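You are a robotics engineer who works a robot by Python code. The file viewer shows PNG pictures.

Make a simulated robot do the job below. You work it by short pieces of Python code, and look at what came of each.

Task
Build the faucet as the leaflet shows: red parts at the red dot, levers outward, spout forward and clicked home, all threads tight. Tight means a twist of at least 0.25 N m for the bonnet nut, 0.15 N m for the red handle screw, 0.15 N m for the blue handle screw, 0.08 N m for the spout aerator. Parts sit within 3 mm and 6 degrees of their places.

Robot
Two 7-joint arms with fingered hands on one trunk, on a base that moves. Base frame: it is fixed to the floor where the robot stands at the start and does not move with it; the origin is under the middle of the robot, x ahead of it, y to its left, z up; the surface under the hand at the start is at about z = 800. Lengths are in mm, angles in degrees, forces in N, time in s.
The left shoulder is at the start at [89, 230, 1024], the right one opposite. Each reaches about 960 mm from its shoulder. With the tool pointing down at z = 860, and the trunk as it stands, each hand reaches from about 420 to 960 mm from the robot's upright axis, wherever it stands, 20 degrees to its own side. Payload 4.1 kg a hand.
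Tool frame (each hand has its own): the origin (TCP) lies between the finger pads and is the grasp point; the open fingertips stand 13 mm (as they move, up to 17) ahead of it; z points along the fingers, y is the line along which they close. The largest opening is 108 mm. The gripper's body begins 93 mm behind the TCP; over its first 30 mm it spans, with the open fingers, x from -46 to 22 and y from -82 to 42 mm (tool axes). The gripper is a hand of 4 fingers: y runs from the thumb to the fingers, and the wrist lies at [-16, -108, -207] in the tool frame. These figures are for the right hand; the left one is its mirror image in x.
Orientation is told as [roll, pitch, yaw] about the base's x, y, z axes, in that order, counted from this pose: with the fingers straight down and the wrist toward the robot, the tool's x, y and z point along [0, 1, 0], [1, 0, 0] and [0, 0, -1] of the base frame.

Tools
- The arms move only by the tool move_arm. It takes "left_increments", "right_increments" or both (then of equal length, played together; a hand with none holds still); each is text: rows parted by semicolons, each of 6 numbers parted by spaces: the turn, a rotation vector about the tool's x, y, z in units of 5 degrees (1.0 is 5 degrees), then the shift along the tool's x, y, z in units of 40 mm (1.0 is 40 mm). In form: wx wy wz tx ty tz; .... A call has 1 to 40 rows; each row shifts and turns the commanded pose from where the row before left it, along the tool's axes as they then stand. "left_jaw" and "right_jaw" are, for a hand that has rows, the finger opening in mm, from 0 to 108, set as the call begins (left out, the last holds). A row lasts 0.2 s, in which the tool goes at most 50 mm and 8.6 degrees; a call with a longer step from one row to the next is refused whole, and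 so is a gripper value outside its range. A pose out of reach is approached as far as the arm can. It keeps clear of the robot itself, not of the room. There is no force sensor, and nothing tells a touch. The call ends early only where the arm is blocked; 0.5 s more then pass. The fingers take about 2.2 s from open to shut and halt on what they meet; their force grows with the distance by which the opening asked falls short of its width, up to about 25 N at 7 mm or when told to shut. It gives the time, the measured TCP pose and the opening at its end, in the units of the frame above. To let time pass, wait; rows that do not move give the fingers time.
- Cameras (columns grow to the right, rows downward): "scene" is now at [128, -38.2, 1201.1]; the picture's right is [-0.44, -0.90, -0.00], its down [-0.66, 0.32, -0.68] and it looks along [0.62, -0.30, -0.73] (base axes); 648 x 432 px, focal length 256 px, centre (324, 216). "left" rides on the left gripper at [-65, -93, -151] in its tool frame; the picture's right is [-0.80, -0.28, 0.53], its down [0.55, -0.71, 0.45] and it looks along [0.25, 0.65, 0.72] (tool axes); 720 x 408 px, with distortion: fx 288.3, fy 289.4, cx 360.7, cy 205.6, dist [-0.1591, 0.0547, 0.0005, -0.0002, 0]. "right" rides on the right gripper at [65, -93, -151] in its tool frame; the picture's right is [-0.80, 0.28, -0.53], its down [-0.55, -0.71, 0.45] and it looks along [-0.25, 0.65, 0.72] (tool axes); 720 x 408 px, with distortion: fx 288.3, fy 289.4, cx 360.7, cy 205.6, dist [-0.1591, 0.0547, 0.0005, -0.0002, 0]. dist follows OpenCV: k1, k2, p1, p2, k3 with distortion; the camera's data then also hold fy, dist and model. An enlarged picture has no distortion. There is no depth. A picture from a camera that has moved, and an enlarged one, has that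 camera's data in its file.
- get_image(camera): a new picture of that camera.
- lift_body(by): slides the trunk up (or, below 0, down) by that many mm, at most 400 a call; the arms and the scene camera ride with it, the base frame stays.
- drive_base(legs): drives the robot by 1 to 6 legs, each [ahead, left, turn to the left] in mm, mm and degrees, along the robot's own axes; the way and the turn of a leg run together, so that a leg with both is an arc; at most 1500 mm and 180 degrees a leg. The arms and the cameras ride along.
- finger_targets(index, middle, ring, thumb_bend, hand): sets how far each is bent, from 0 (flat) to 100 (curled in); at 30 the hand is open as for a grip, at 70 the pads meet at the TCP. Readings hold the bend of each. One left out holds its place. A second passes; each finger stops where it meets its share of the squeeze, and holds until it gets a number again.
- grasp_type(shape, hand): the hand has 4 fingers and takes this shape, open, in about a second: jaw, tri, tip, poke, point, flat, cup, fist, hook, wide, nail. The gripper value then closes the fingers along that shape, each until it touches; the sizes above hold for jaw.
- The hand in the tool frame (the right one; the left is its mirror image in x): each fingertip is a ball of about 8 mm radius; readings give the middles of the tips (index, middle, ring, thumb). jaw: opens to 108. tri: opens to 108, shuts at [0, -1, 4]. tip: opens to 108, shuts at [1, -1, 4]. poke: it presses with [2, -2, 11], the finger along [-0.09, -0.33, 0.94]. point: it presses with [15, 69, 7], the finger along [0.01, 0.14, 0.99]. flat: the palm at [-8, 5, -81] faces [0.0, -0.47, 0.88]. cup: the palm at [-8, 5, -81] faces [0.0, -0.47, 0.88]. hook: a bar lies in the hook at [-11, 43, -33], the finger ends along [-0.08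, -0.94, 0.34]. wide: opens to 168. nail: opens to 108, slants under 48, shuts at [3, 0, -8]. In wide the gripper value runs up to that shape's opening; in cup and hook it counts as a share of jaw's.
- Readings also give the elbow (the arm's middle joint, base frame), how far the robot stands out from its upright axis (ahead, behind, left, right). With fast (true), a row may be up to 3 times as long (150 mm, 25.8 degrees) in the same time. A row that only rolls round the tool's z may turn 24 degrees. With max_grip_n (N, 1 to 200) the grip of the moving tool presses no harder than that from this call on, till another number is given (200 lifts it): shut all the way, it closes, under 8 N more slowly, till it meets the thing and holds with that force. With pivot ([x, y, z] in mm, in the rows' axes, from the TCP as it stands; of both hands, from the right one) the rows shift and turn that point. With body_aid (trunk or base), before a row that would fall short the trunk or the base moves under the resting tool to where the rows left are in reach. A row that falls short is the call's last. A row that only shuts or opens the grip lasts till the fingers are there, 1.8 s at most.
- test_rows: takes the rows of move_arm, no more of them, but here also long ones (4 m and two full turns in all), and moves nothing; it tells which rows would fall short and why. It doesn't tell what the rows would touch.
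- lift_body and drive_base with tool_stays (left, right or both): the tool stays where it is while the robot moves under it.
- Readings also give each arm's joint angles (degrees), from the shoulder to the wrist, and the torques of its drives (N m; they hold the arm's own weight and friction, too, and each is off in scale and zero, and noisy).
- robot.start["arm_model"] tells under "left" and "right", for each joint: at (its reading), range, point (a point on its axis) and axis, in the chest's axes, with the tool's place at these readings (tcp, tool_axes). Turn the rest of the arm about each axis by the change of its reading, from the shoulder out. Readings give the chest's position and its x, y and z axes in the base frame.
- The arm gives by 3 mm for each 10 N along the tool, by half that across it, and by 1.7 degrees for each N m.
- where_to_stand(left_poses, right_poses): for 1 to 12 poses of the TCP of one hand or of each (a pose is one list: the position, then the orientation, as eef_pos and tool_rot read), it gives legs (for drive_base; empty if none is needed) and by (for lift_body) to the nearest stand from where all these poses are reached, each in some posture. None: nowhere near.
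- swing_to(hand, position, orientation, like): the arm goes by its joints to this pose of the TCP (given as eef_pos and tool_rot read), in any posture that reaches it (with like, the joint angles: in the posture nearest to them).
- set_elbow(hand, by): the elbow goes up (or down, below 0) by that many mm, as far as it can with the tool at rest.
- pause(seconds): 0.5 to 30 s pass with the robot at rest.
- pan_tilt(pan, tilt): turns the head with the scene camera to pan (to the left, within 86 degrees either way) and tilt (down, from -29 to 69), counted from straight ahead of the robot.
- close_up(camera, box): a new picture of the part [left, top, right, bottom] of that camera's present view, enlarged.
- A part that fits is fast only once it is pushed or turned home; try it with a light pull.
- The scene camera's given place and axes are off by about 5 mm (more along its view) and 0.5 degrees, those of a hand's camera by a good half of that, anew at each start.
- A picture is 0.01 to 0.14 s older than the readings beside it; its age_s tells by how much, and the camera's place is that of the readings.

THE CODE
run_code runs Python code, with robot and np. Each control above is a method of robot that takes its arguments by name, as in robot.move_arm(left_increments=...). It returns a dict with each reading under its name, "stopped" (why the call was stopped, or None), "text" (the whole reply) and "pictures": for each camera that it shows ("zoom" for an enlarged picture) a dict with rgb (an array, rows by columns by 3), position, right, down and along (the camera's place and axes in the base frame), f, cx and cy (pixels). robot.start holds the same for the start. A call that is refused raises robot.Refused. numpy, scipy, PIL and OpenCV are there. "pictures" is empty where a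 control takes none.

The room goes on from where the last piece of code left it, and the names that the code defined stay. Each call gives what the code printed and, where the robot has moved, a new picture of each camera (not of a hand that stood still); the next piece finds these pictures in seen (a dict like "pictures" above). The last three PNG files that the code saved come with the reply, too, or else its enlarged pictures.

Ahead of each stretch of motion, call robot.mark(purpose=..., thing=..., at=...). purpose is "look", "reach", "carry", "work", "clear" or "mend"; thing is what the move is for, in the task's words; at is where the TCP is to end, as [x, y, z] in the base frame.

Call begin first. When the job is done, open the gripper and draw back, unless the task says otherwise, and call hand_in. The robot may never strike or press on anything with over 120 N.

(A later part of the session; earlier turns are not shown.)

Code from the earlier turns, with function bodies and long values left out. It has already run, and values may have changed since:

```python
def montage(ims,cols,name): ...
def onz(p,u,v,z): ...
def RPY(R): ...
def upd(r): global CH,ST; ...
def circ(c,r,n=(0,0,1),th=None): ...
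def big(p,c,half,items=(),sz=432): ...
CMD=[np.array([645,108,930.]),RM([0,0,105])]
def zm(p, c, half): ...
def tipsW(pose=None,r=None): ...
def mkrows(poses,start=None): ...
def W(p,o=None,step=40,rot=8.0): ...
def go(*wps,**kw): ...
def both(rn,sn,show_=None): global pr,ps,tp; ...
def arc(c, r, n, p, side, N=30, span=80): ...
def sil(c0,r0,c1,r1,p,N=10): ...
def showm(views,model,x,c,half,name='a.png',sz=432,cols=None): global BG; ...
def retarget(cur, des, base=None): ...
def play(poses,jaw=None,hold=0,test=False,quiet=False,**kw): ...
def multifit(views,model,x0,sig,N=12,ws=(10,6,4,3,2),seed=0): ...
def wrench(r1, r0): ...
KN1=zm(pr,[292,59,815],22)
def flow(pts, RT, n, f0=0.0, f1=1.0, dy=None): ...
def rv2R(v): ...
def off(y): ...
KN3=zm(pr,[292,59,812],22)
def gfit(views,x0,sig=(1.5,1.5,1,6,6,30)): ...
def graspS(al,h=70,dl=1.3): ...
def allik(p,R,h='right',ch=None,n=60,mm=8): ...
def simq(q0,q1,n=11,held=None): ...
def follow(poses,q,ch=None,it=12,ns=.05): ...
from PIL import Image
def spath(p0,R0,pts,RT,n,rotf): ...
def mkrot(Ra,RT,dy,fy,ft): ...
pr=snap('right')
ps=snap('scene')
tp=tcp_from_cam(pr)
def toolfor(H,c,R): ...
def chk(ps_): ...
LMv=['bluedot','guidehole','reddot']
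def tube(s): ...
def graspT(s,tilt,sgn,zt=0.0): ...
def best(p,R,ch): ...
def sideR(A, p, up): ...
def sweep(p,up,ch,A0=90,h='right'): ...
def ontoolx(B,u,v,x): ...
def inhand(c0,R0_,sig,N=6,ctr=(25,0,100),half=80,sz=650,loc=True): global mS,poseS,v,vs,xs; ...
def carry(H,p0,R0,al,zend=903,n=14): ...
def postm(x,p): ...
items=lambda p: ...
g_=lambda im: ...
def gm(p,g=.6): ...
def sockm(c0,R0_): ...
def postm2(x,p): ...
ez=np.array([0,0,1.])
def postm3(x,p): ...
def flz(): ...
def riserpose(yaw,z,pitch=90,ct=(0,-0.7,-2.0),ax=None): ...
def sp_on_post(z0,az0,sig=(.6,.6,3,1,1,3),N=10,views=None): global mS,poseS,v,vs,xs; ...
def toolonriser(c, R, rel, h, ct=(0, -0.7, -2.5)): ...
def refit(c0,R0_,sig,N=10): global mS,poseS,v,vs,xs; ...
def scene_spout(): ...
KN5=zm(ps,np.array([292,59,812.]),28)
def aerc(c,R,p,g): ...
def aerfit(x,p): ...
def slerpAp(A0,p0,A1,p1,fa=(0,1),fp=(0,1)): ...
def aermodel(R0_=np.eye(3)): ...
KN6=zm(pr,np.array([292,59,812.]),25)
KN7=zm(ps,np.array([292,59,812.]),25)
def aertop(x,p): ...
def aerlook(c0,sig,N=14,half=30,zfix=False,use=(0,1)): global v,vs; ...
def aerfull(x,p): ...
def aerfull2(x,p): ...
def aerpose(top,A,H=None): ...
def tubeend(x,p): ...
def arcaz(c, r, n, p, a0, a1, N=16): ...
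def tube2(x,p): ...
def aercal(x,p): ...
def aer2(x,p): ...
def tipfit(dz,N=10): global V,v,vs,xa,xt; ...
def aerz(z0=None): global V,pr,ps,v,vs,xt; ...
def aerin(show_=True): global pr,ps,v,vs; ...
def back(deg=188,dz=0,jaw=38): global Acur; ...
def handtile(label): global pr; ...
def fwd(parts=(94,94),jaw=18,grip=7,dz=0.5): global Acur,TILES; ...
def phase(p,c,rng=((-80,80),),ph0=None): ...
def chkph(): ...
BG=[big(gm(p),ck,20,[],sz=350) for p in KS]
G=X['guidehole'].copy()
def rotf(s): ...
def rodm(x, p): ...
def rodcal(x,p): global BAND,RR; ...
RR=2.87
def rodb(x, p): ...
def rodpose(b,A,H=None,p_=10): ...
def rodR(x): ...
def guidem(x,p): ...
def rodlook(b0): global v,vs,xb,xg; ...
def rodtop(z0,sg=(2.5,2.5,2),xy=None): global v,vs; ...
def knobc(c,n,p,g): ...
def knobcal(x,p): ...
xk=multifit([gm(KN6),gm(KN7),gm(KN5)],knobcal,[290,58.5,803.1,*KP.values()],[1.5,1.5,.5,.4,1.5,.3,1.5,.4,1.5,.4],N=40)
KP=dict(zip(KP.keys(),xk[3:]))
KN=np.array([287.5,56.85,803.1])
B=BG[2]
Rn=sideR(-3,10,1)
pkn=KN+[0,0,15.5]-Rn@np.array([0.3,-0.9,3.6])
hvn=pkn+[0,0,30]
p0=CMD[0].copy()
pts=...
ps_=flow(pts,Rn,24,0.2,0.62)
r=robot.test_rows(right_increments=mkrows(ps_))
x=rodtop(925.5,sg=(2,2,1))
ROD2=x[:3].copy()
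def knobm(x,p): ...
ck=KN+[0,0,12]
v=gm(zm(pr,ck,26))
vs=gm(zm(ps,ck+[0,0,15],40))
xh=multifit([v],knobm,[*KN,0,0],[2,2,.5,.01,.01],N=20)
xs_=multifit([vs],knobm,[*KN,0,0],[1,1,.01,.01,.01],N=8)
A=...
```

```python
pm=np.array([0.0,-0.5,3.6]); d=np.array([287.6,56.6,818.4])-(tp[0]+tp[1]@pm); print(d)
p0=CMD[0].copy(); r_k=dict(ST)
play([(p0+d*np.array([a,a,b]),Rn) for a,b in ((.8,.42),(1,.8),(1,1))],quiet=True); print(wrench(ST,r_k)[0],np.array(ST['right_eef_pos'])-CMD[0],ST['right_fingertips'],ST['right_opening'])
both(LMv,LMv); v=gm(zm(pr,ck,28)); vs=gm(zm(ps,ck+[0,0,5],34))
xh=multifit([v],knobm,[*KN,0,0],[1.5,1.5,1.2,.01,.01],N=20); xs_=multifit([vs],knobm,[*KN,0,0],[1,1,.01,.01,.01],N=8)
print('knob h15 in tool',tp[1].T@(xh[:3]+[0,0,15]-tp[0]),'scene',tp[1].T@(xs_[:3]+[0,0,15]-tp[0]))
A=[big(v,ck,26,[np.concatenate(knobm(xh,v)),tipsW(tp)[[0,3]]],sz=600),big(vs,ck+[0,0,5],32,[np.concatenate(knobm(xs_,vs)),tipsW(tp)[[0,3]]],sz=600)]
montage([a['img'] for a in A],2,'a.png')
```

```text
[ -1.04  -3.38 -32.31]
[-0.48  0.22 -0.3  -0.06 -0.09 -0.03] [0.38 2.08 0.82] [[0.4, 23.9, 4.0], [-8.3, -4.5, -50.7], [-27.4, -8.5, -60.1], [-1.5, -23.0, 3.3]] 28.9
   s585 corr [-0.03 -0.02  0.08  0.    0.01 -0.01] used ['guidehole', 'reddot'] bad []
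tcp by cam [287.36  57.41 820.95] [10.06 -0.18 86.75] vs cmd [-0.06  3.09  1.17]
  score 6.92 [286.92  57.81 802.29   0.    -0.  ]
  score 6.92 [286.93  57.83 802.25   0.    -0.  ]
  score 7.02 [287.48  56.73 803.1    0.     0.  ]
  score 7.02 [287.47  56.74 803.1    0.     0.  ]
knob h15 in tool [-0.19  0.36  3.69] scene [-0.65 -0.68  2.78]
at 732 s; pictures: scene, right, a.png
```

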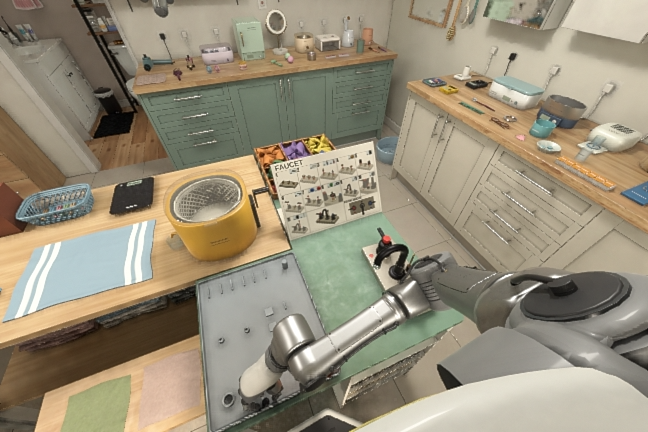

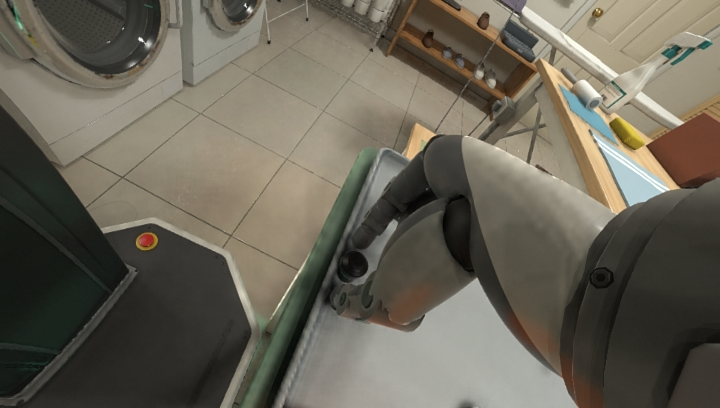

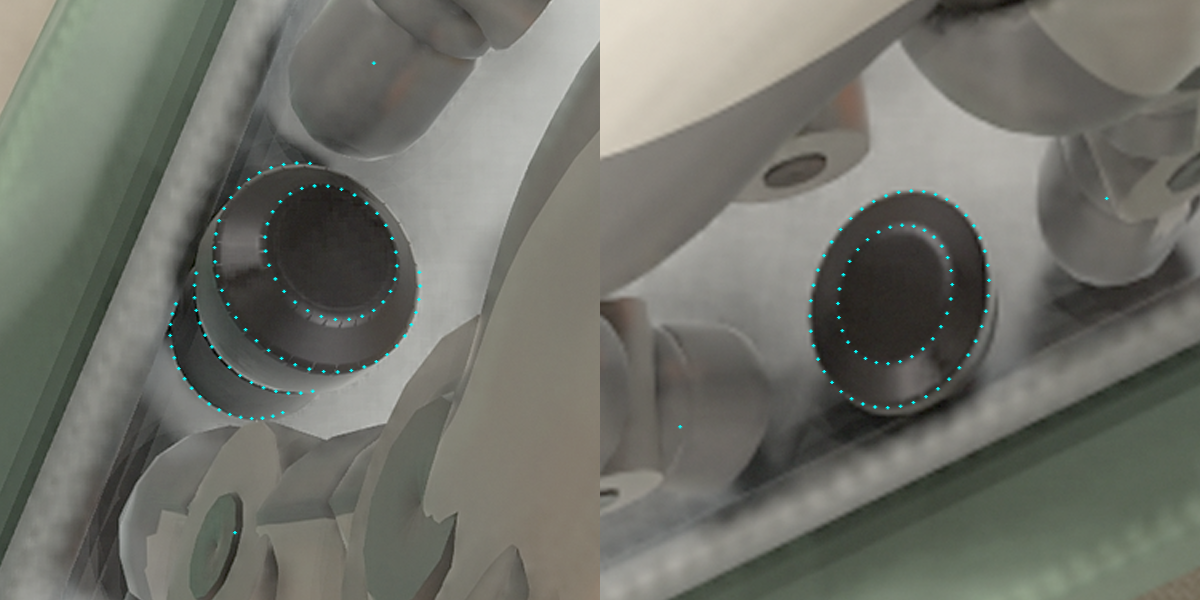

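```python
play([],hold=1,jaw=13.5,max_grip_n=6,quiet=True); print(ST['right_fingertips'],ST['right_opening'])
robot.mark(purpose='carry',thing='knob',at=(G+[0,0,76]).tolist())
p0=CMD[0].copy()
play([(p0+[dx,0,dz],Rn) for dx,dz in ((0.3,7),(1.5,16),(5,30))],quiet=True); print(ST['right_fingertips'],ST['right_opening'])
both(LMv,LMv); k0=tp[0]+tp[1]@np.array([-0.2,0,3.6])-[0,0,15]
v=gm(zm(pr,k0+[0,0,12],26)); vs=gm(zm(ps,k0+[0,0,12],28))
xh=multifit([v],knobm,[*k0,0,0],[1.5,1.5,1.5,3,3],N=24); xs_=multifit([vs],knobm,[*k0,0,0],[1.5,1.5,.5,3,3],N=16)
print('base in tool',tp[1].T@(xh[:3]-tp[0]))
A=[big(v,k0+[0,0,12],22,[np.concatenate(knobm(xh,v))],sz=600),big(vs,k0+[0,0,12],24,[np.concatenate(knobm(xs_,vs))],sz=600)]
montage([a['img'] for a in A],2,'a.png')
```

```text
[[0.6, 14.2, 4.1], [-9.4, -4.0, -56.8], [-26.7, -8.0, -65.1], [0.2, -14.2, 2.8]] 16.0
[[0.6, 14.2, 4.1], [-8.7, -3.4, -63.4], [-26.8, -3.7, -70.7], [0.2, -14.2, 2.8]] 15.0
   s587 corr [-0.   -0.01  0.    0.    0.   -0.  ] used ['reddot'] bad []
tcp by cam [292.79  56.58 851.57] [10.07 -0.31 86.73] vs cmd [0.36 2.26 1.79]
Traceback (most recent call last):
  File "code87", line 19, in multifit
    with contextlib.redirect_stdout(io.StringIO()): xx=fitmodel(views,model,xs,sig*1.5,ws=ws,xp=x0)
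                                                       ~~~~~~~~^^^^^^^^^^^^^^^^^^^^^^^^^^^^^^^^^^^^
  File "code87", line 13, in fitmodel
    x=least_squares(lambda x:np.r_[rob(res(x),fs)*.7,(x-xp)/sig],x,x_scale=sig).x
      ~~~~~~~~~~~~~^^^^^^^^^^^^^^^^^^^^^^^^^^^^^^^^^^^^^^^^^^^^^^^^^^^^^^^^^^^^
  File "code87", line 13, in <lambda>
    x=least_squares(lambda x:np.r_[rob(res(x),fs)*.7,(x-xp)/sig],x,x_scale=sig).x
                                       ~~~^^^
  File "code87", line 12, in res
    def res(x): return np.concatenate([((proj(p,np.concatenate(model(x,p)))-E)*nr).sum(1)[ok] for p,E,nr,ok in D])
                                         ~~~~~~~~~~~~~~~~~~~~~~~~~~~~~~~~~~^~
ValueError: operands could not be broadcast together with shapes (100,2) (74,2)
at 734 s; pictures: scene, right, 3815_zoom.png, 3816_zoom.png, 3817_zoom.png
```

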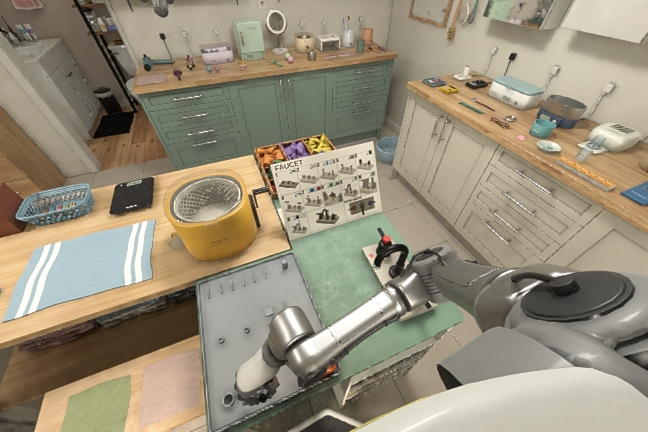

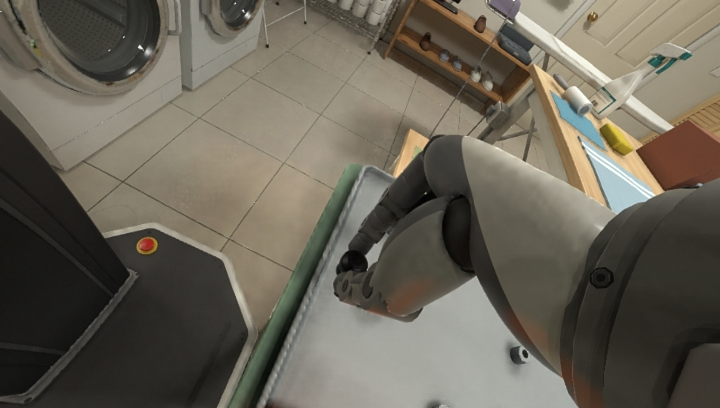

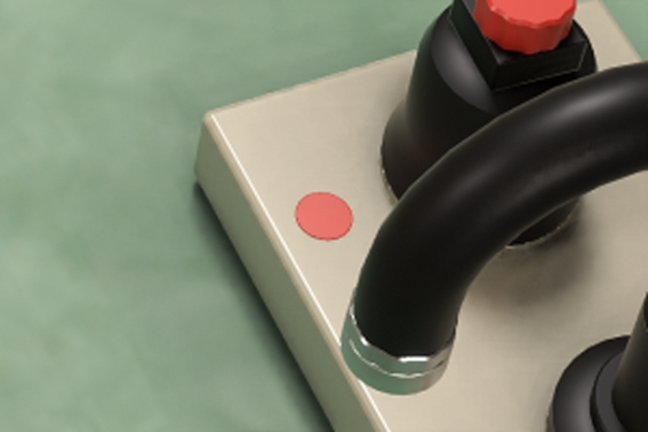

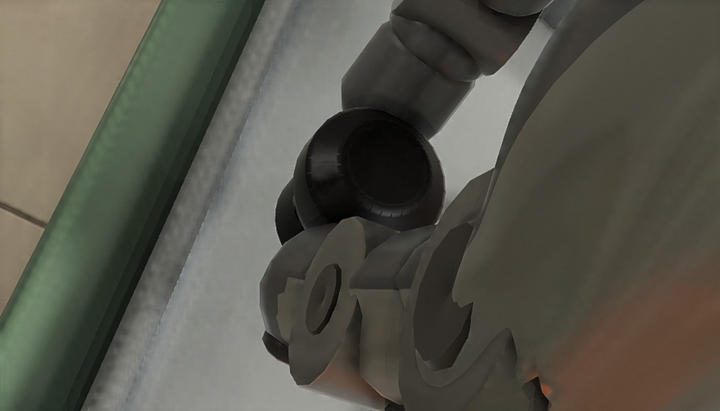

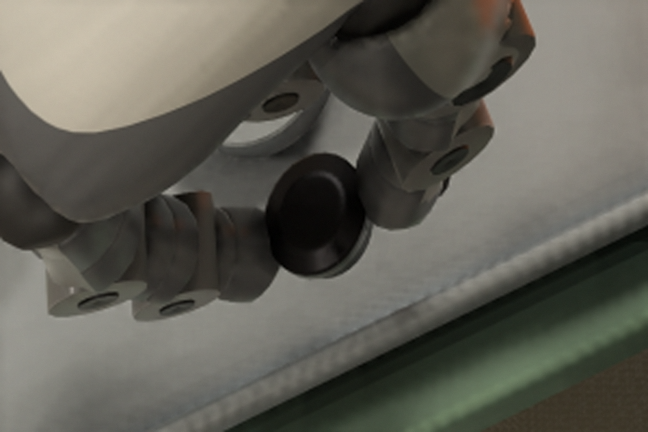

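```python
def knobv(x,p):
    c=np.array(x[:3]); n=rv2R(np.array([x[3],x[4],0.]))[:,2]; g=KP; th=np.linspace(0,2*np.pi,30,endpoint=False)
    if p['cam']=='right':
        return [circ(c+g['h']*n,5.7,n,th),arcaz(c+g['hm']*n,g['rm'],n,p,60,330,40),arcaz(c+12.5*n,9.4,n,p,-75,-25,8),arcaz(c+.2*n,g['rb'],n,p,-75,-30,8)]
    return [circ(c+g['h']*n,g['rt'],n,th),circ(c+g['hm']*n,g['rm'],n,np.linspace(0,2*np.pi,44,endpoint=False))]
xh=multifit([v],knobv,[*k0,0,0],[1.5,1.5,1.5,3,3],N=24)
Image.fromarray(big(v,k0+[0,0,12],22,[np.concatenate(knobv(xh,v))],sz=500)['img']).save('b.png')
nk=rv2R(np.array([xh[3],xh[4],0.]))[:,2]; Hk=(tp[1].T@(xh[:3]-tp[0]),tp[1].T@(nk+np.array([0,0,1.]))/np.linalg.norm(nk+np.array([0,0,1.]))); print(Hk)
pe,Re=rodpose(ROD2+[0,0,7],-52,H=Hk); pe=pe+[1.4,-1.8,0.5]; print(pe,RPY(Re))
pts=[np.array([335,15,905.]),np.array([445,-170,985.]),np.array([492,-330,1025.]),np.array([494,-440,1028.]),np.array([460,-503,1008.]),np.array([437,-500,974.]),pe]
ps_=flow(pts,Re,23,0.35,0.82)
r=robot.test_rows(right_increments=mkrows(ps_)); print(r['text'])
print(min(m for q,ok,m,e in follow(ps_,np.array(ST['right_joint angles']),it=20)))
```

```text
score 6.15 [291.59  57.76 833.     3.13   0.92]
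  score 6.13 [291.58  57.69 833.08   3.12   0.86]
(array([-2.  ,  1.01, 18.52]), array([ 0.17, -0.02, -0.99]))
[ 433.33 -497.68  951.63] [ 9.52  1.22 37.99]
max step 43.2 max rot 4.53
every row is in reach
right fingertips at the last pose, as now bent (base frame): [[444.0, -486.0, 947.0], [442.0, -512.0, 1012.0], [453.0, -528.0, 1017.0], [420.0, -504.0, 949.0]]
17.97436737777069
at 734 s; pictures: scene, b.png
```

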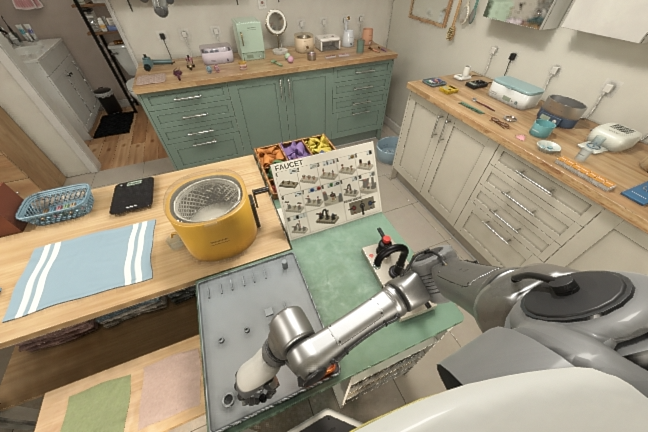

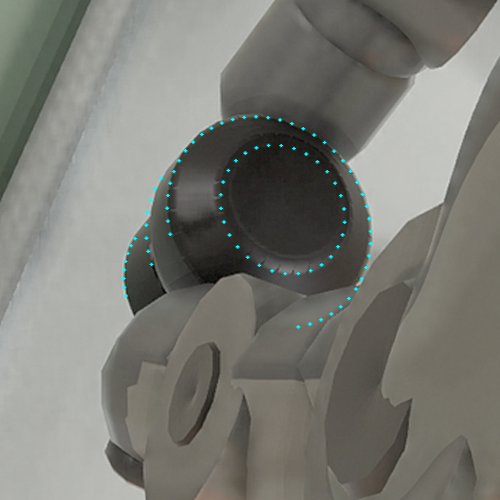

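```python
play(ps_)
both(LMv,LMv); k0=tp[0]+tp[1]@Hk[0]; print('pred',k0)
c_=ROD2+[0,0,8]; v=gm(zm(pr,c_,30)); vs=gm(zm(ps,c_,34))
def knobw(x,p):
    c=np.array(x[:3]); n=rv2R(np.array([x[3],x[4],0.]))[:,2]; g=KP; th=np.linspace(0,2*np.pi,30,endpoint=False)
    if p['cam']=='right':
        return [circ(c+g['h']*n,5.7,n,th),arcaz(c+g['hm']*n,g['rm'],n,p,70,330,40),arcaz(c+12.5*n,9.4,n,p,-75,-25,8),arcaz(c+.2*n,g['rb'],n,p,-75,-30,8)]
    return [circ(c+g['h']*n,g['rt'],n,th),arcaz(c+g['hm']*n,g['rm'],n,p,100,260,24),arcaz(c+g['hm']*n,g['rm'],n,p,-50,50,14),arcaz(c+g['hn']*n,g['rn'],n,p,-45,45,12),arcaz(c+.2*n,g['rb'],n,p,-55,55,16)]
def rodlow(x,p):
    top=np.array([x[0],x[1],925.5]); b=np.array([x[2],x[3],859.]); n=(top-b)/np.linalg.norm(top-b)
    if p['cam']=='right': return sil(b+3*n,RR,b+24*n,RR,p,10)
    return sil(b+3*n,RR,top-5*n,RR,p,20)+[arc(top-10.3*n,RR,n,p,1,8,55),arc(top-13.4*n,RR,n,p,1,8,55)]
xk=multifit([v,vs],knobw,[*k0,0,0],[1.5,1.5,1.5,3,3],N=24)
V2=[gm(zm(p_,G+[0,0,32],42)) for p_ in (pr,ps)]
xr=multifit(V2,rodlow,[*ROD2[:2],*G[:2]],[1,1,.5,.5],N=8)
print('knob',xk,'rod',xr,'offset',np.r_[xr[:2],925.5]-xk[:3])
A=[big(p_,c_,26,[np.concatenate(knobw(xk,p_)),np.concatenate(rodlow(xr,p_))],sz=700) for p_ in (v,vs)]
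montage([a['img'] for a in A],2,'a.png')
```

```text
t 739.5 pos [432.5, -496.6, 950.7] rot [9.7, 1.1, 37.7] open 15.0 stop None
  q [30.0, 92.8, -70.5, 105.7, 130.2, -21.0, -51.7] elbow [152.3, -613.9, 1414.7] chest [5.1, -2.7, 1403.2]
  tips [[0.6, 14.2, 4.1], [-8.7, -3.4, -63.4], [-26.8, -3.7, -70.7], [0.2, -14.2, 2.8]] bend [64.0, 100.0, 100.0, 65.0] tq [8.67, 17.49, 7.54, -1.62, -0.16, 0.34, 0.02]
  cmd [ 433.33 -497.68  951.63] [ 9.52  1.22 37.99] dev [-0.83  1.08 -0.93]
   r588 corr [ 0.49 -1.74 -0.17 -0.07  0.03 -0.01] used ['bluedot', 'guidehole', 'reddot'] bad []
   s589 corr [0.01 0.03 0.04 0.01 0.   0.01] used ['bluedot', 'guidehole', 'reddot'] bad []
tcp by cam [ 431.8  -496.4   951.25] [ 9.7   1.12 37.73] vs cmd [-1.54  1.28 -0.38]
pred [ 431.61 -495.1   932.64]
  score 6.22 [ 431.96 -496.01  931.08   -3.75    2.07]
  score 6.20 [ 431.85 -496.11  931.01   -3.86    2.54]
  score 7.86 [ 431.87 -494.78  431.84 -494.78]
  score 7.85 [ 431.86 -494.77  431.84 -494.78]
knob [ 431.96 -496.01  931.08   -3.75    2.07] rod [ 431.87 -494.78  431.84 -494.78] offset [-0.09  1.22 -5.58]
at 740 s; pictures: scene, right, a.png
```

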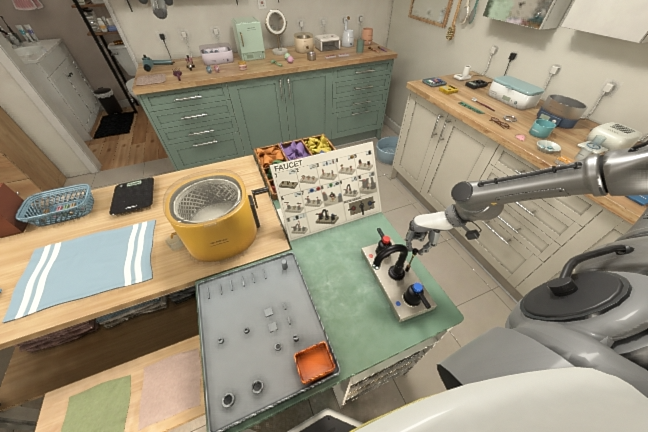

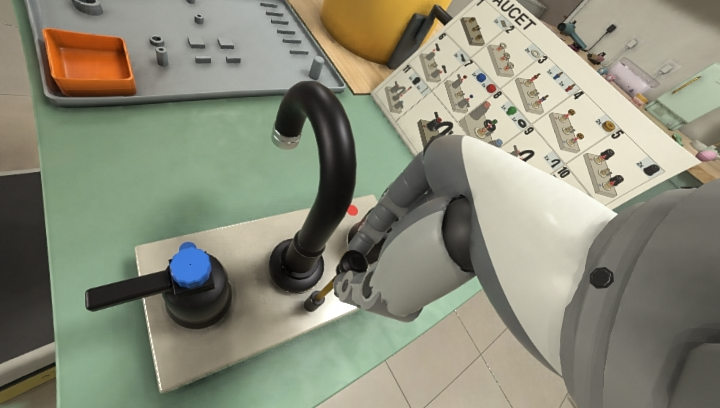

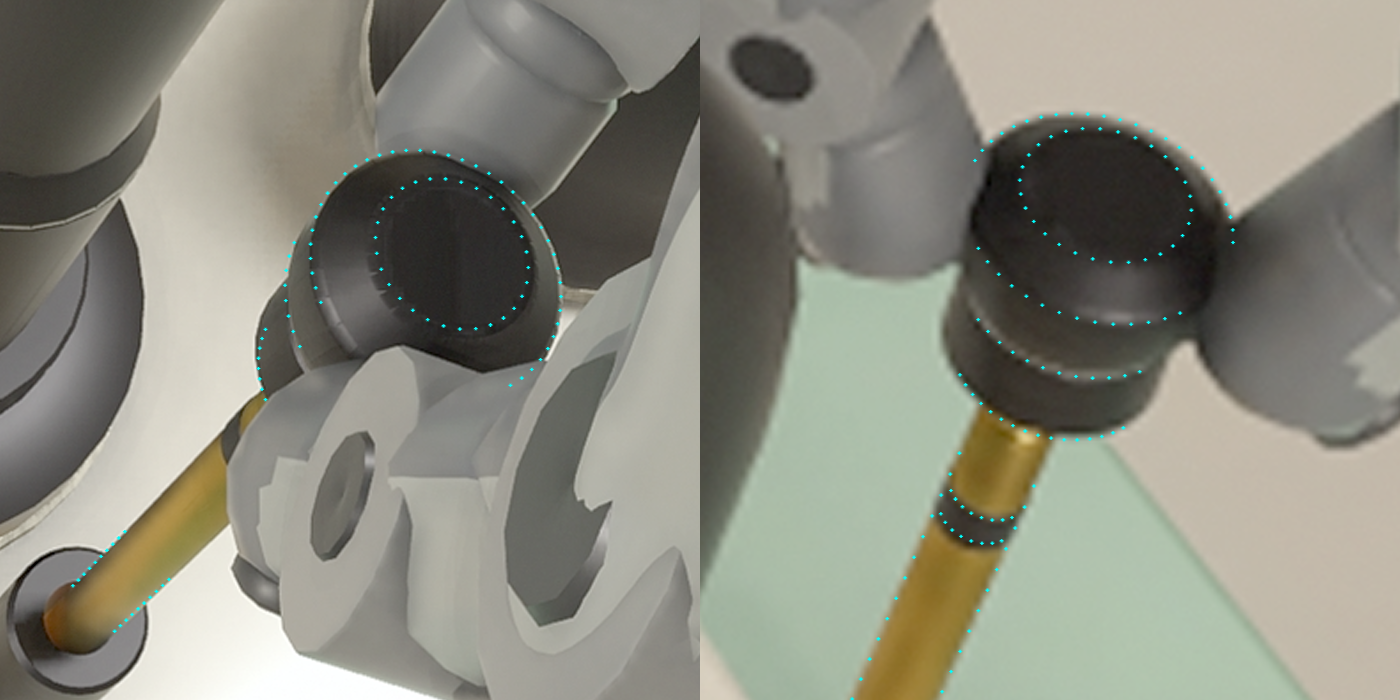

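```python
cur=(xk[:3],rv2R(np.array([xk[3],xk[4],0.])))
pe,Re=retarget(cur,(np.r_[xr[:2],927.3],np.eye(3)))
go(W(pe,Re,step=3),quiet=True); print(np.array(ST['right_eef_pos'])-CMD[0],ST['right_fingertips'])
def knobw(x,p):
    c=np.array(x[:3]); n=rv2R(np.array([x[3],x[4],0.]))[:,2]; g=KP; th=np.linspace(0,2*np.pi,30,endpoint=False)
    if p['cam']=='right':
        return [circ(c+g['h']*n,5.7,n,th),arcaz(c+g['hm']*n,g['rm'],n,p,70,330,40),arcaz(c+12.5*n,9.4,n,p,-75,-25,8),arcaz(c+.2*n,7.5,n,p,-75,-30,8)]
    return [arcaz(c+g['h']*n,5.8,n,p,-60,60,14),arcaz(c+g['hm']*n,g['rm'],n,p,110,250,24),arcaz(c+g['hm']*n,g['rm'],n,p,-50,50,14),arcaz(c+g['hn']*n,g['rn'],n,p,-45,45,12),arcaz(c+.4*n,7.55,n,p,-88,88,26)]
def knoblook(z0,sz=1.0,half=26):
    global xk,xr,v,vs
    both(LMv,LMv); c_=np.r_[ROD2[:2],z0+3]; v=gm(zm(pr,c_,30)); vs=gm(zm(ps,c_,34))
    xk=multifit([v,vs],knobw,[*ROD2[:2],z0,0,0],[1.2,1.2,sz,2.5,2.5],N=20)
    V2=[gm(zm(p_,G+[0,0,32],42)) for p_ in (pr,ps)]
    xr=multifit(V2,rodlow,[*ROD2[:2],*G[:2]],[1.5,1.5,.5,.5],N=10)
    print('knob',xk,'rod',xr,'offset',np.r_[xr[:2],925.5]-xk[:3])
    A=[big(p_,c_,half,[np.concatenate(knobw(xk,p_)),np.concatenate(rodlow(xr,p_))],sz=700) for p_ in (v,vs)]
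    montage([a['img'] for a in A],2,'a.png')
knoblook(927.3)
```

```text
[-1.2   2.2  -0.43] [[0.6, 14.2, 4.1], [-8.7, -3.4, -63.4], [-26.8, -3.7, -70.7], [0.2, -14.2, 2.8]]
   r590 corr [ 0.14 -0.76 -0.01 -0.02  0.01 -0.01] used ['guidehole', 'reddot'] bad []
   s591 corr [ 0.04 -0.02 -0.01  0.01  0.01  0.01] used ['bluedot', 'guidehole', 'reddot'] bad []
tcp by cam [ 430.69 -496.25  947.04] [11.18 -2.89 37.77] vs cmd [-1.82  1.55 -0.69]
  score 6.11 [ 431.86 -494.7   927.13   -0.2    -1.06]
  score 6.10 [ 431.82 -494.73  927.1    -0.24   -0.8 ]
  score 7.91 [ 431.92 -494.96  431.76 -494.75]
  score 7.90 [ 431.86 -494.84  431.8  -494.81]
knob [ 431.86 -494.7   927.13   -0.2    -1.06] rod [ 431.92 -494.96  431.76 -494.75] offset [ 0.06 -0.26 -1.63]
at 741 s; pictures: scene, right, a.png
```

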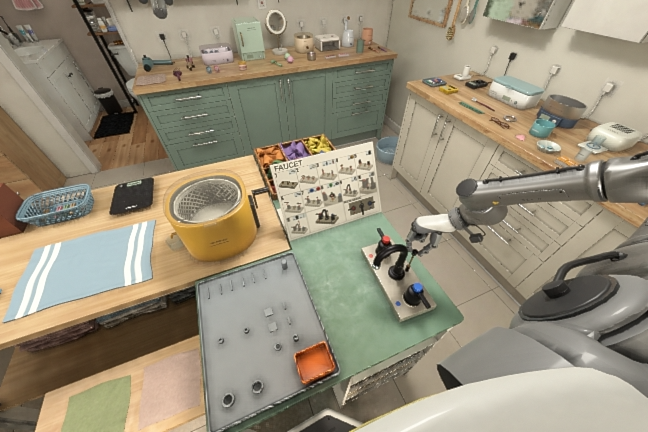

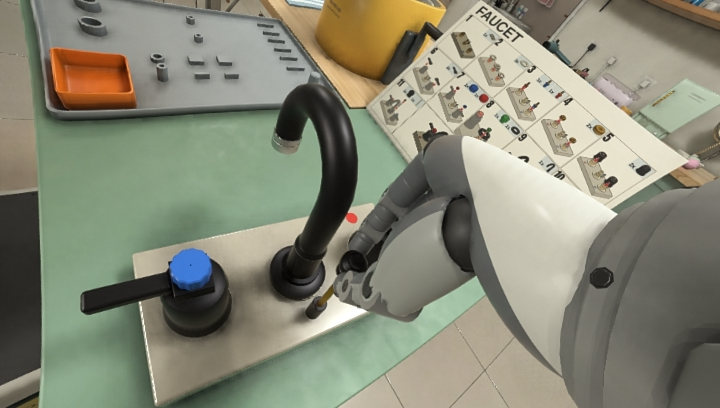

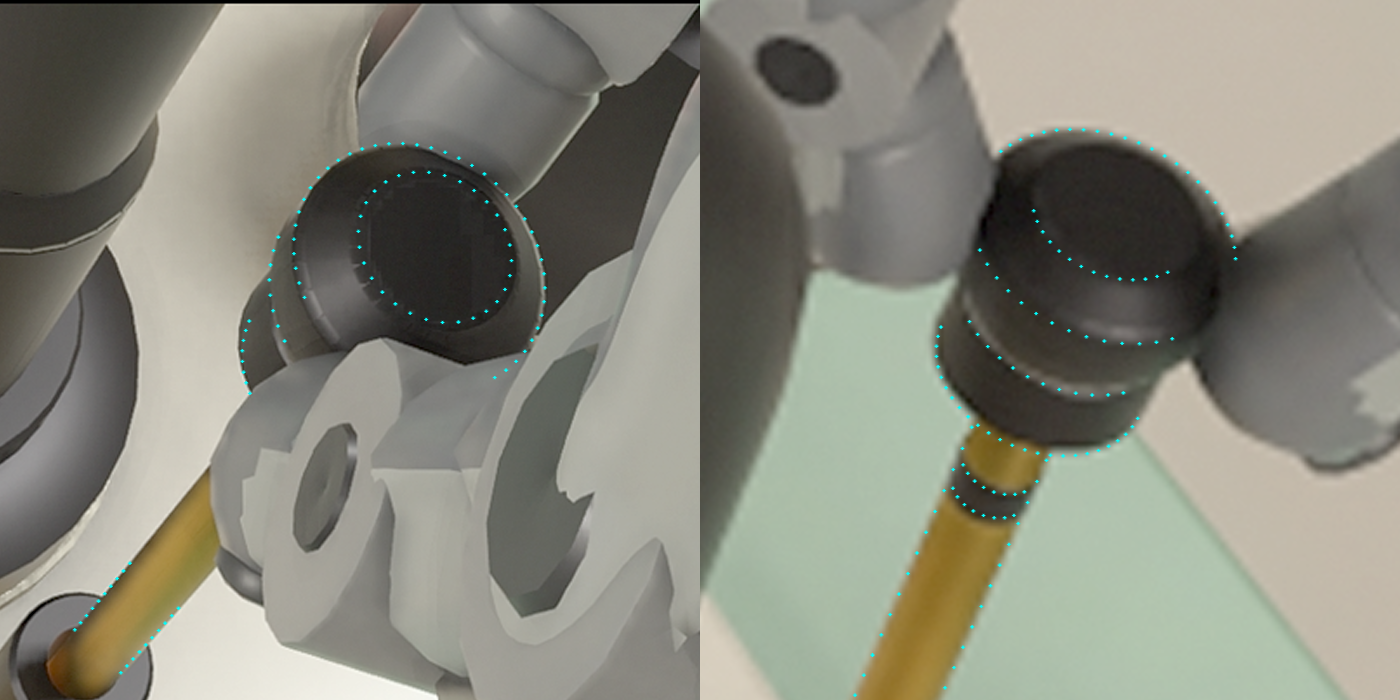

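```python
robot.mark(purpose='work',thing='knob',at=(CMD[0]-[0,0,12]).tolist())
r_l=dict(ST); p0=CMD[0].copy()
play([(p0+[0.1,-0.3,-dz],CMD[1]) for dz in (2.5,5.5)],quiet=True); print(wrench(ST,r_l)[0],np.array(ST['right_eef_pos'])-CMD[0],ST['right_fingertips'])
knoblook(922,sz=2)
print('base in tool',tp[1].T@(xk[:3]-tp[0]))
```

```text
[-0.73  0.26  0.42 -0.04 -0.12 -0.07] [-2.4   1.6   0.07] [[0.6, 14.2, 4.1], [-8.7, -3.4, -63.4], [-26.8, -3.7, -70.7], [0.2, -14.2, 2.8]]
   r592 corr [-0.17 -0.7  -0.59 -0.05  0.01  0.  ] used ['guidehole', 'reddot'] bad []
   s593 corr [0.02 0.02 0.03 0.01 0.01 0.01] used ['bluedot', 'guidehole', 'reddot'] bad []
tcp by cam [ 430.45 -496.94  941.86] [11.2  -2.9  37.78] vs cmd [-2.15  1.17 -0.37]
  score 6.20 [ 431.72 -495.    921.63    1.78   -1.54]
  score 6.16 [ 431.74 -494.89  921.6     2.17   -1.67]
  score 7.72 [ 431.84 -494.73  431.86 -494.84]
  score 7.72 [ 431.84 -494.72  431.86 -494.84]
knob [ 431.72 -495.    921.63    1.78   -1.54] rod [ 431.84 -494.73  431.86 -494.84] offset [0.12 0.28 3.87]
base in tool [-3.21  1.16 20.07]
at 742 s; pictures: scene, right, a.png
```

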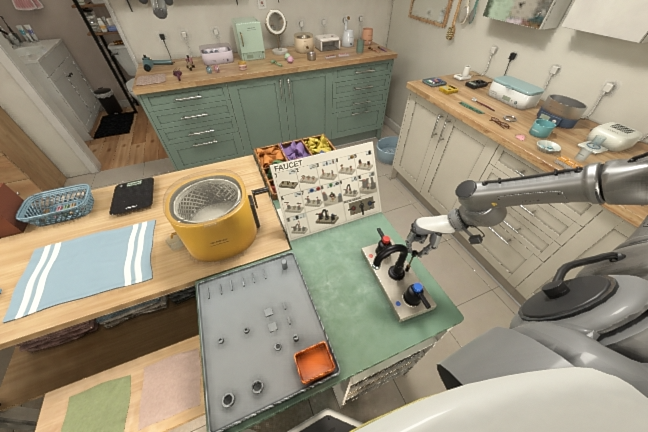

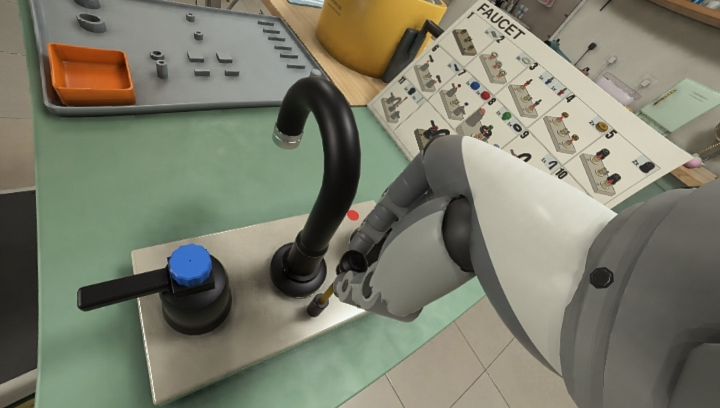

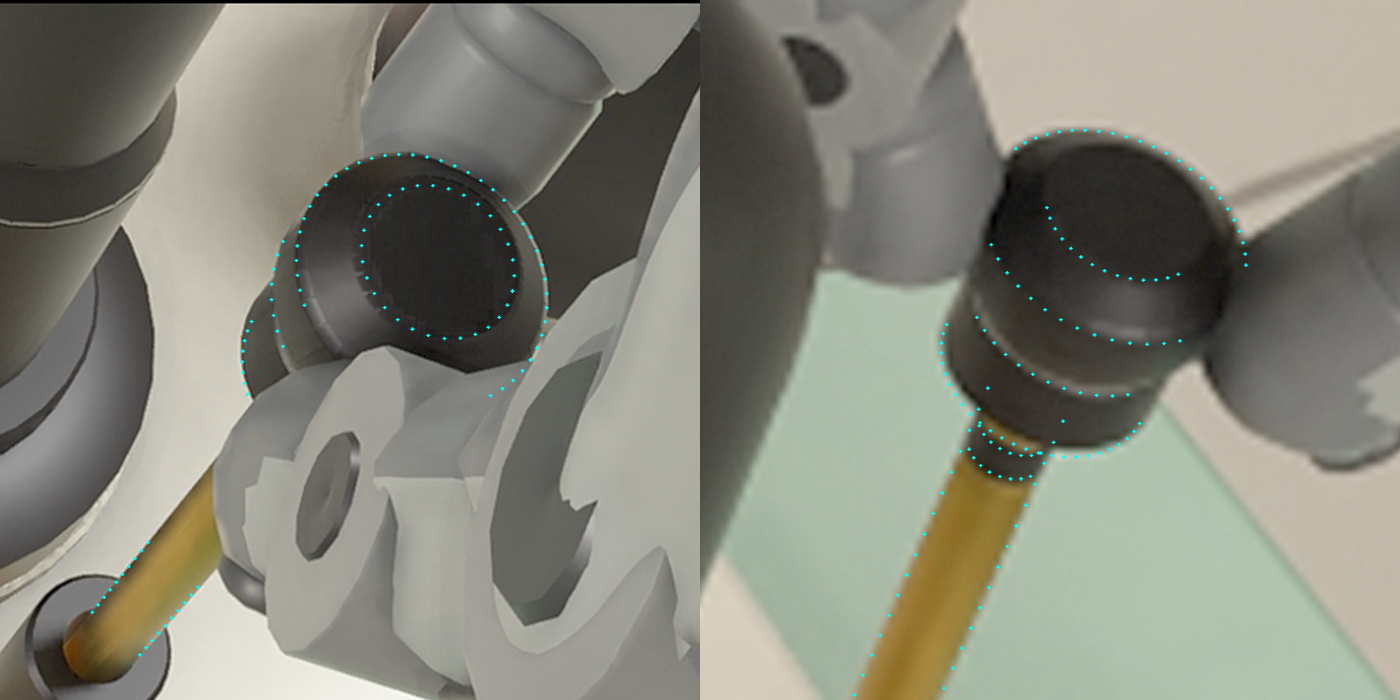

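```python
r_l=dict(ST); p0=CMD[0].copy()
play([(p0+[0.1,0.1,-dz],CMD[1]) for dz in (3.5,7)],quiet=True); print(wrench(ST,r_l)[0],np.array(ST['right_eef_pos'])-CMD[0],ST['right_fingertips'])
knoblook(915.5,sz=2)
print('base in tool',tp[1].T@(xk[:3]-tp[0]))
```

```text
[ 1.62 -0.3  -5.51  0.35  0.23  0.3 ] [-1.9   1.7   2.27] [[0.6, 14.2, 4.1], [-8.7, -3.4, -63.4], [-26.8, -3.7, -70.7], [0.2, -14.2, 2.8]]
   r594 corr [ 0.62 -1.07 -0.42 -0.04  0.01 -0.02] used ['guidehole', 'reddot'] bad []
   s595 corr [ 0.02  0.02 -0.01  0.    0.    0.01] used ['bluedot', 'guidehole', 'reddot'] bad []
tcp by cam [ 430.35 -496.66  937.68] [11.15 -2.85 37.74] vs cmd [-2.35  1.34  2.45]
  score 6.45 [ 432.02 -494.88  917.56    0.12   -1.79]
  score 6.44 [ 432.06 -494.86  917.52    0.21   -1.73]
  score 6.73 [ 430.71 -494.35  431.94 -495.13]
  score 6.73 [ 430.74 -494.32  431.91 -495.14]
knob [ 432.02 -494.88  917.56    0.12   -1.79] rod [ 430.71 -494.35  431.94 -495.13] offset [-1.31  0.53  7.94]
base in tool [-3.52  1.41 19.91]
at 743 s; pictures: scene, right, a.png
```

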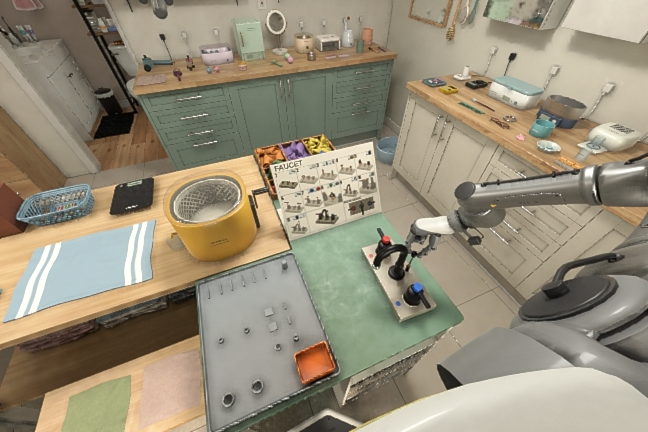

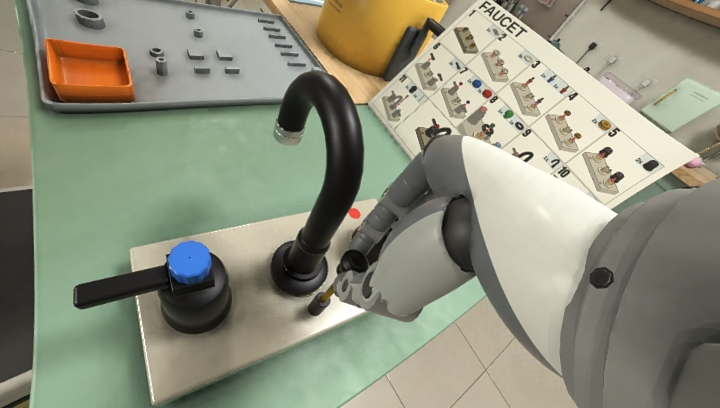

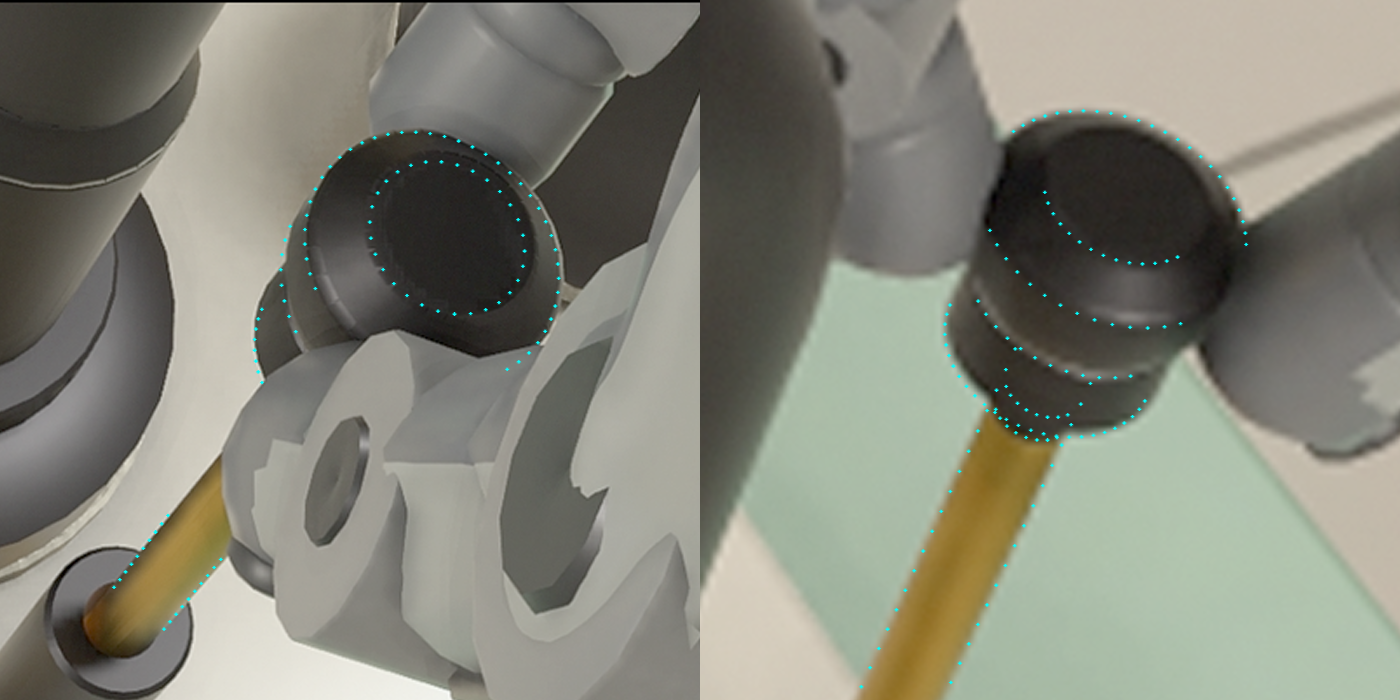

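```python
print(CMD, {k:ST[k] for k in ST if k not in('pictures','text')})
r=knoblook(917.5)
```

```text
[array([ 432.7 , -498.  ,  935.23]), array([[-0.61,  0.79, -0.08],
       [ 0.77,  0.61,  0.18],
       [ 0.19,  0.05, -0.98]])] {'stopped': None, 'time_s': 743.0, 'left_eef_pos': [674.9, -32.0, 1550.5], 'left_tool_rot': [0.1, 0.1, 0.0], 'left_opening': 107.6, 'left_shape': 'jaw', 'left_bend': [30.0, 30.0, 30.0, 30.0], 'left_fingertips': [[-9.4, 60.8, 4.1], [10.3, 61.8, 3.2], [28.5, 62.5, 0.3], [7.3, -60.7, 2.0]], 'left_joint angles': [117.9, 34.6, -67.4, 58.6, -98.2, 92.5, -130.9], 'left_joint torques': [23.65, 7.22, 11.16, -4.93, 0.45, -1.18, -0.24], 'left_elbow': [414.1, 258.3, 1637.5], 'right_eef_pos': [430.8, -496.3, 937.5], 'right_tool_rot': [11.1, -2.9, 37.8], 'right_opening': 15.3, 'right_shape': 'tip', 'right_bend': [64.0, 100.0, 100.0, 65.0], 'right_fingertips': [[0.6, 14.2, 4.1], [-8.7, -3.4, -63.4], [-26.8, -3.7, -70.7], [0.2, -14.2, 2.8]], 'right_joint angles': [21.8, 90.0, -61.3, 100.2, 141.3, -24.5, -64.8], 'right_joint torques': [6.91, 16.38, 6.51, -2.11, -0.09, 0.09, -0.06], 'right_elbow': [144.7, -615.9, 1389.2], "right joints allow a turn about the tool's z of": [10.0, -160.0], 'trunk travel left (down, up)': [-910.0, 30.0], 'robot x, y, heading': [1.1, 0.8, -0.1], 'stands out': [755.0, 289.0, 332.0, 685.0], 'chest position': [5.4, -1.4, 1402.3], 'chest axes': [[1.0, 0.0, -0.0031], [0.0, 1.0, 0.0018], [0.0031, -0.0018, 1.0]], 'head pan, tilt': [-26.0, 46.6]}
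   r596 corr [ 0.59 -1.08 -0.4  -0.04  0.01 -0.02] used ['guidehole', 'reddot'] bad []
   s597 corr [ 0.03  0.01 -0.02  0.    0.    0.01] used ['bluedot', 'guidehole', 'reddot'] bad []
tcp by cam [ 430.33 -496.67  937.7 ] [11.15 -2.85 37.74] vs cmd [-2.37  1.33  2.47]
  score 6.31 [ 431.96 -494.77  917.73    0.7    -1.93]
  score 6.31 [ 431.96 -494.79  917.74    0.65   -1.93]
  score 6.71 [ 430.69 -494.31  431.96 -495.15]
  score 6.71 [ 430.69 -494.32  431.97 -495.14]
knob [ 431.96 -494.77  917.73    0.7    -1.93] rod [ 430.69 -494.31  431.96 -495.15] offset [-1.28  0.46  7.77]
at 743 s; pictures: a.png
```

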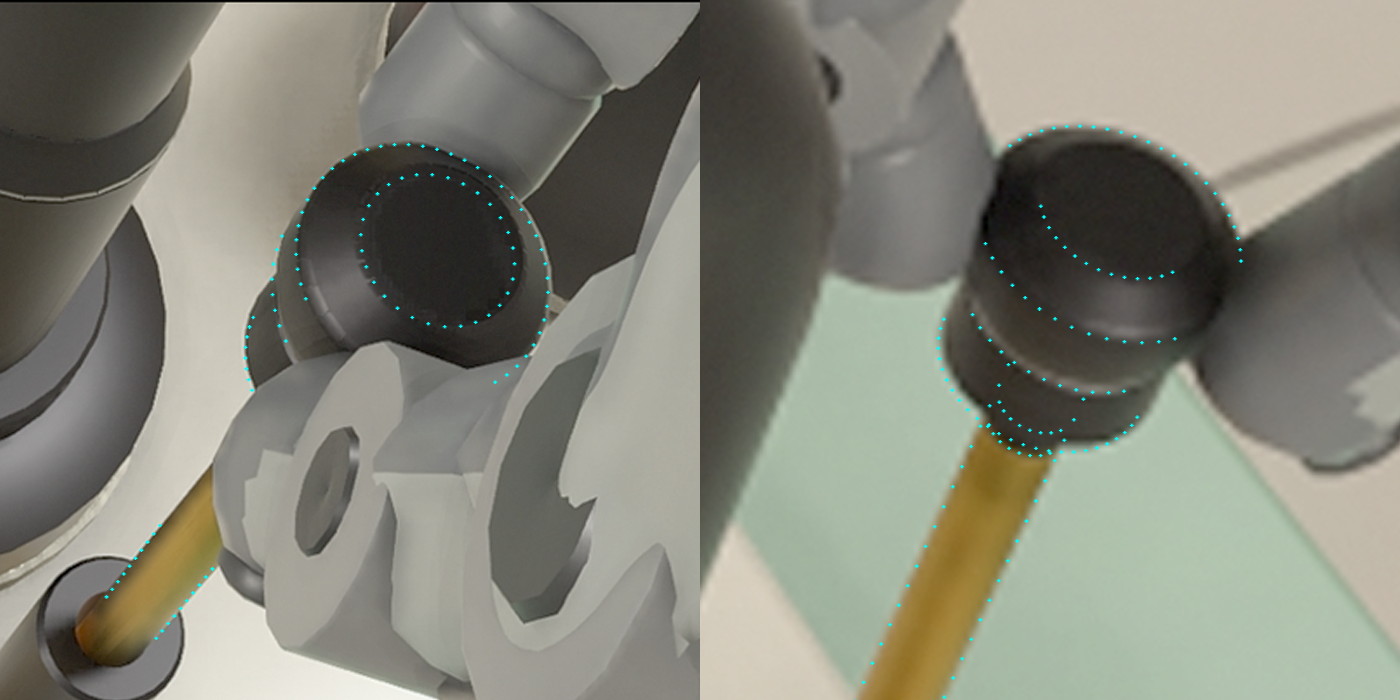

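```python
import os,glob
print(sorted(glob.glob('*.png'),key=os.path.getmtime)[:60])
from PIL import Image
p=robot.get_image(camera='scene')['pictures']['scene']
Image.fromarray(p['rgb']).resize((1296,864),Image.LANCZOS).save('a.png')
```

```text
['c.png', 'l1.png', 'l2.png', 's.png', 'r.png', 'b.png', 'a.png']
at 743 s; pictures: a.png
```

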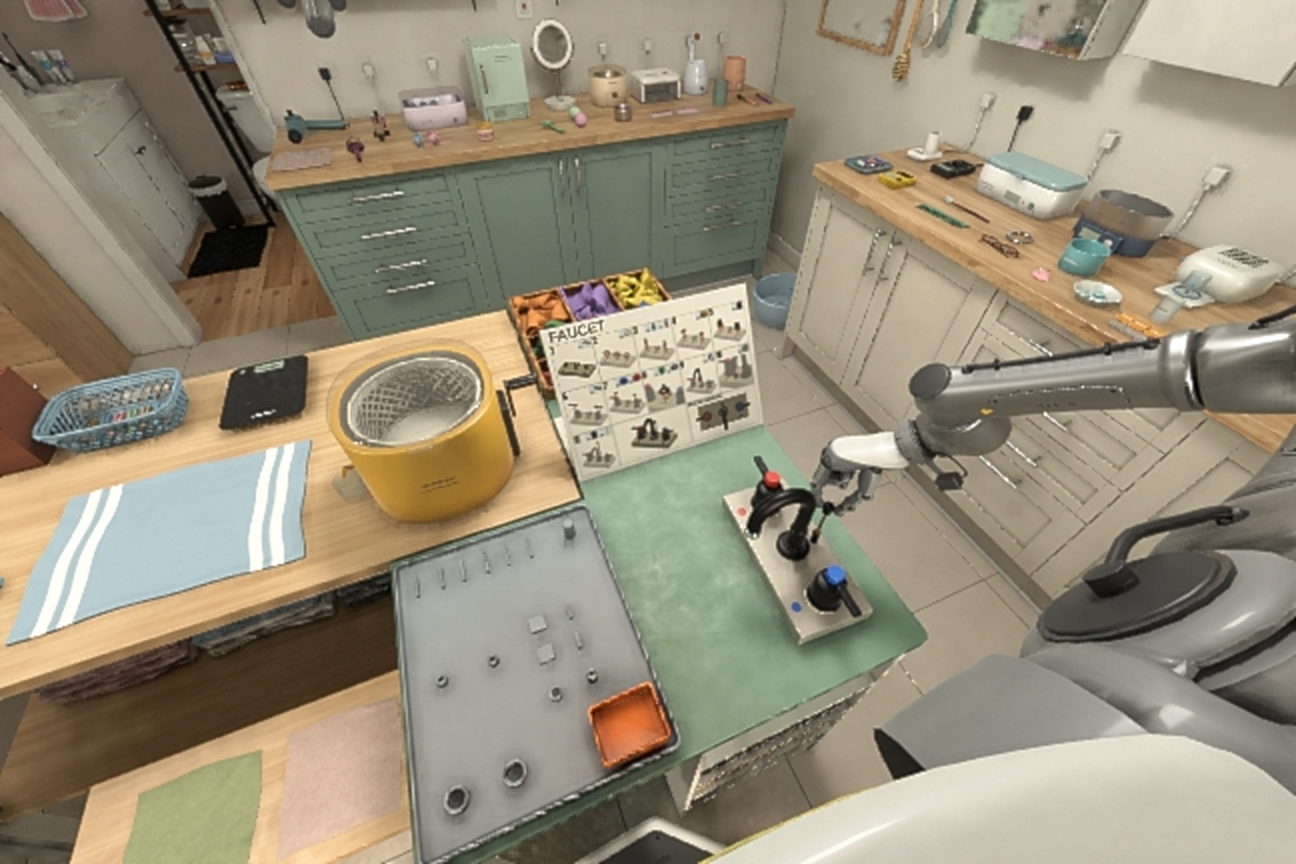

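```python
z=robot.close_up(camera='scene',box=[280,195,390,250])['pictures']['zoom']
Image.fromarray(z['rgb']).resize((1500,int(1500*z['rgb'].shape[0]/z['rgb'].shape[1])),Image.LANCZOS).save('a.png')
z=robot.close_up(camera='scene',box=[282,208,322,240])['pictures']['zoom']
Image.fromarray(z['rgb']).resize((1000,int(1000*z['rgb'].shape[0]/z['rgb'].shape[1])),Image.LANCZOS).save('b.png')
```

```text
at 743 s; pictures: a.png, b.png
```

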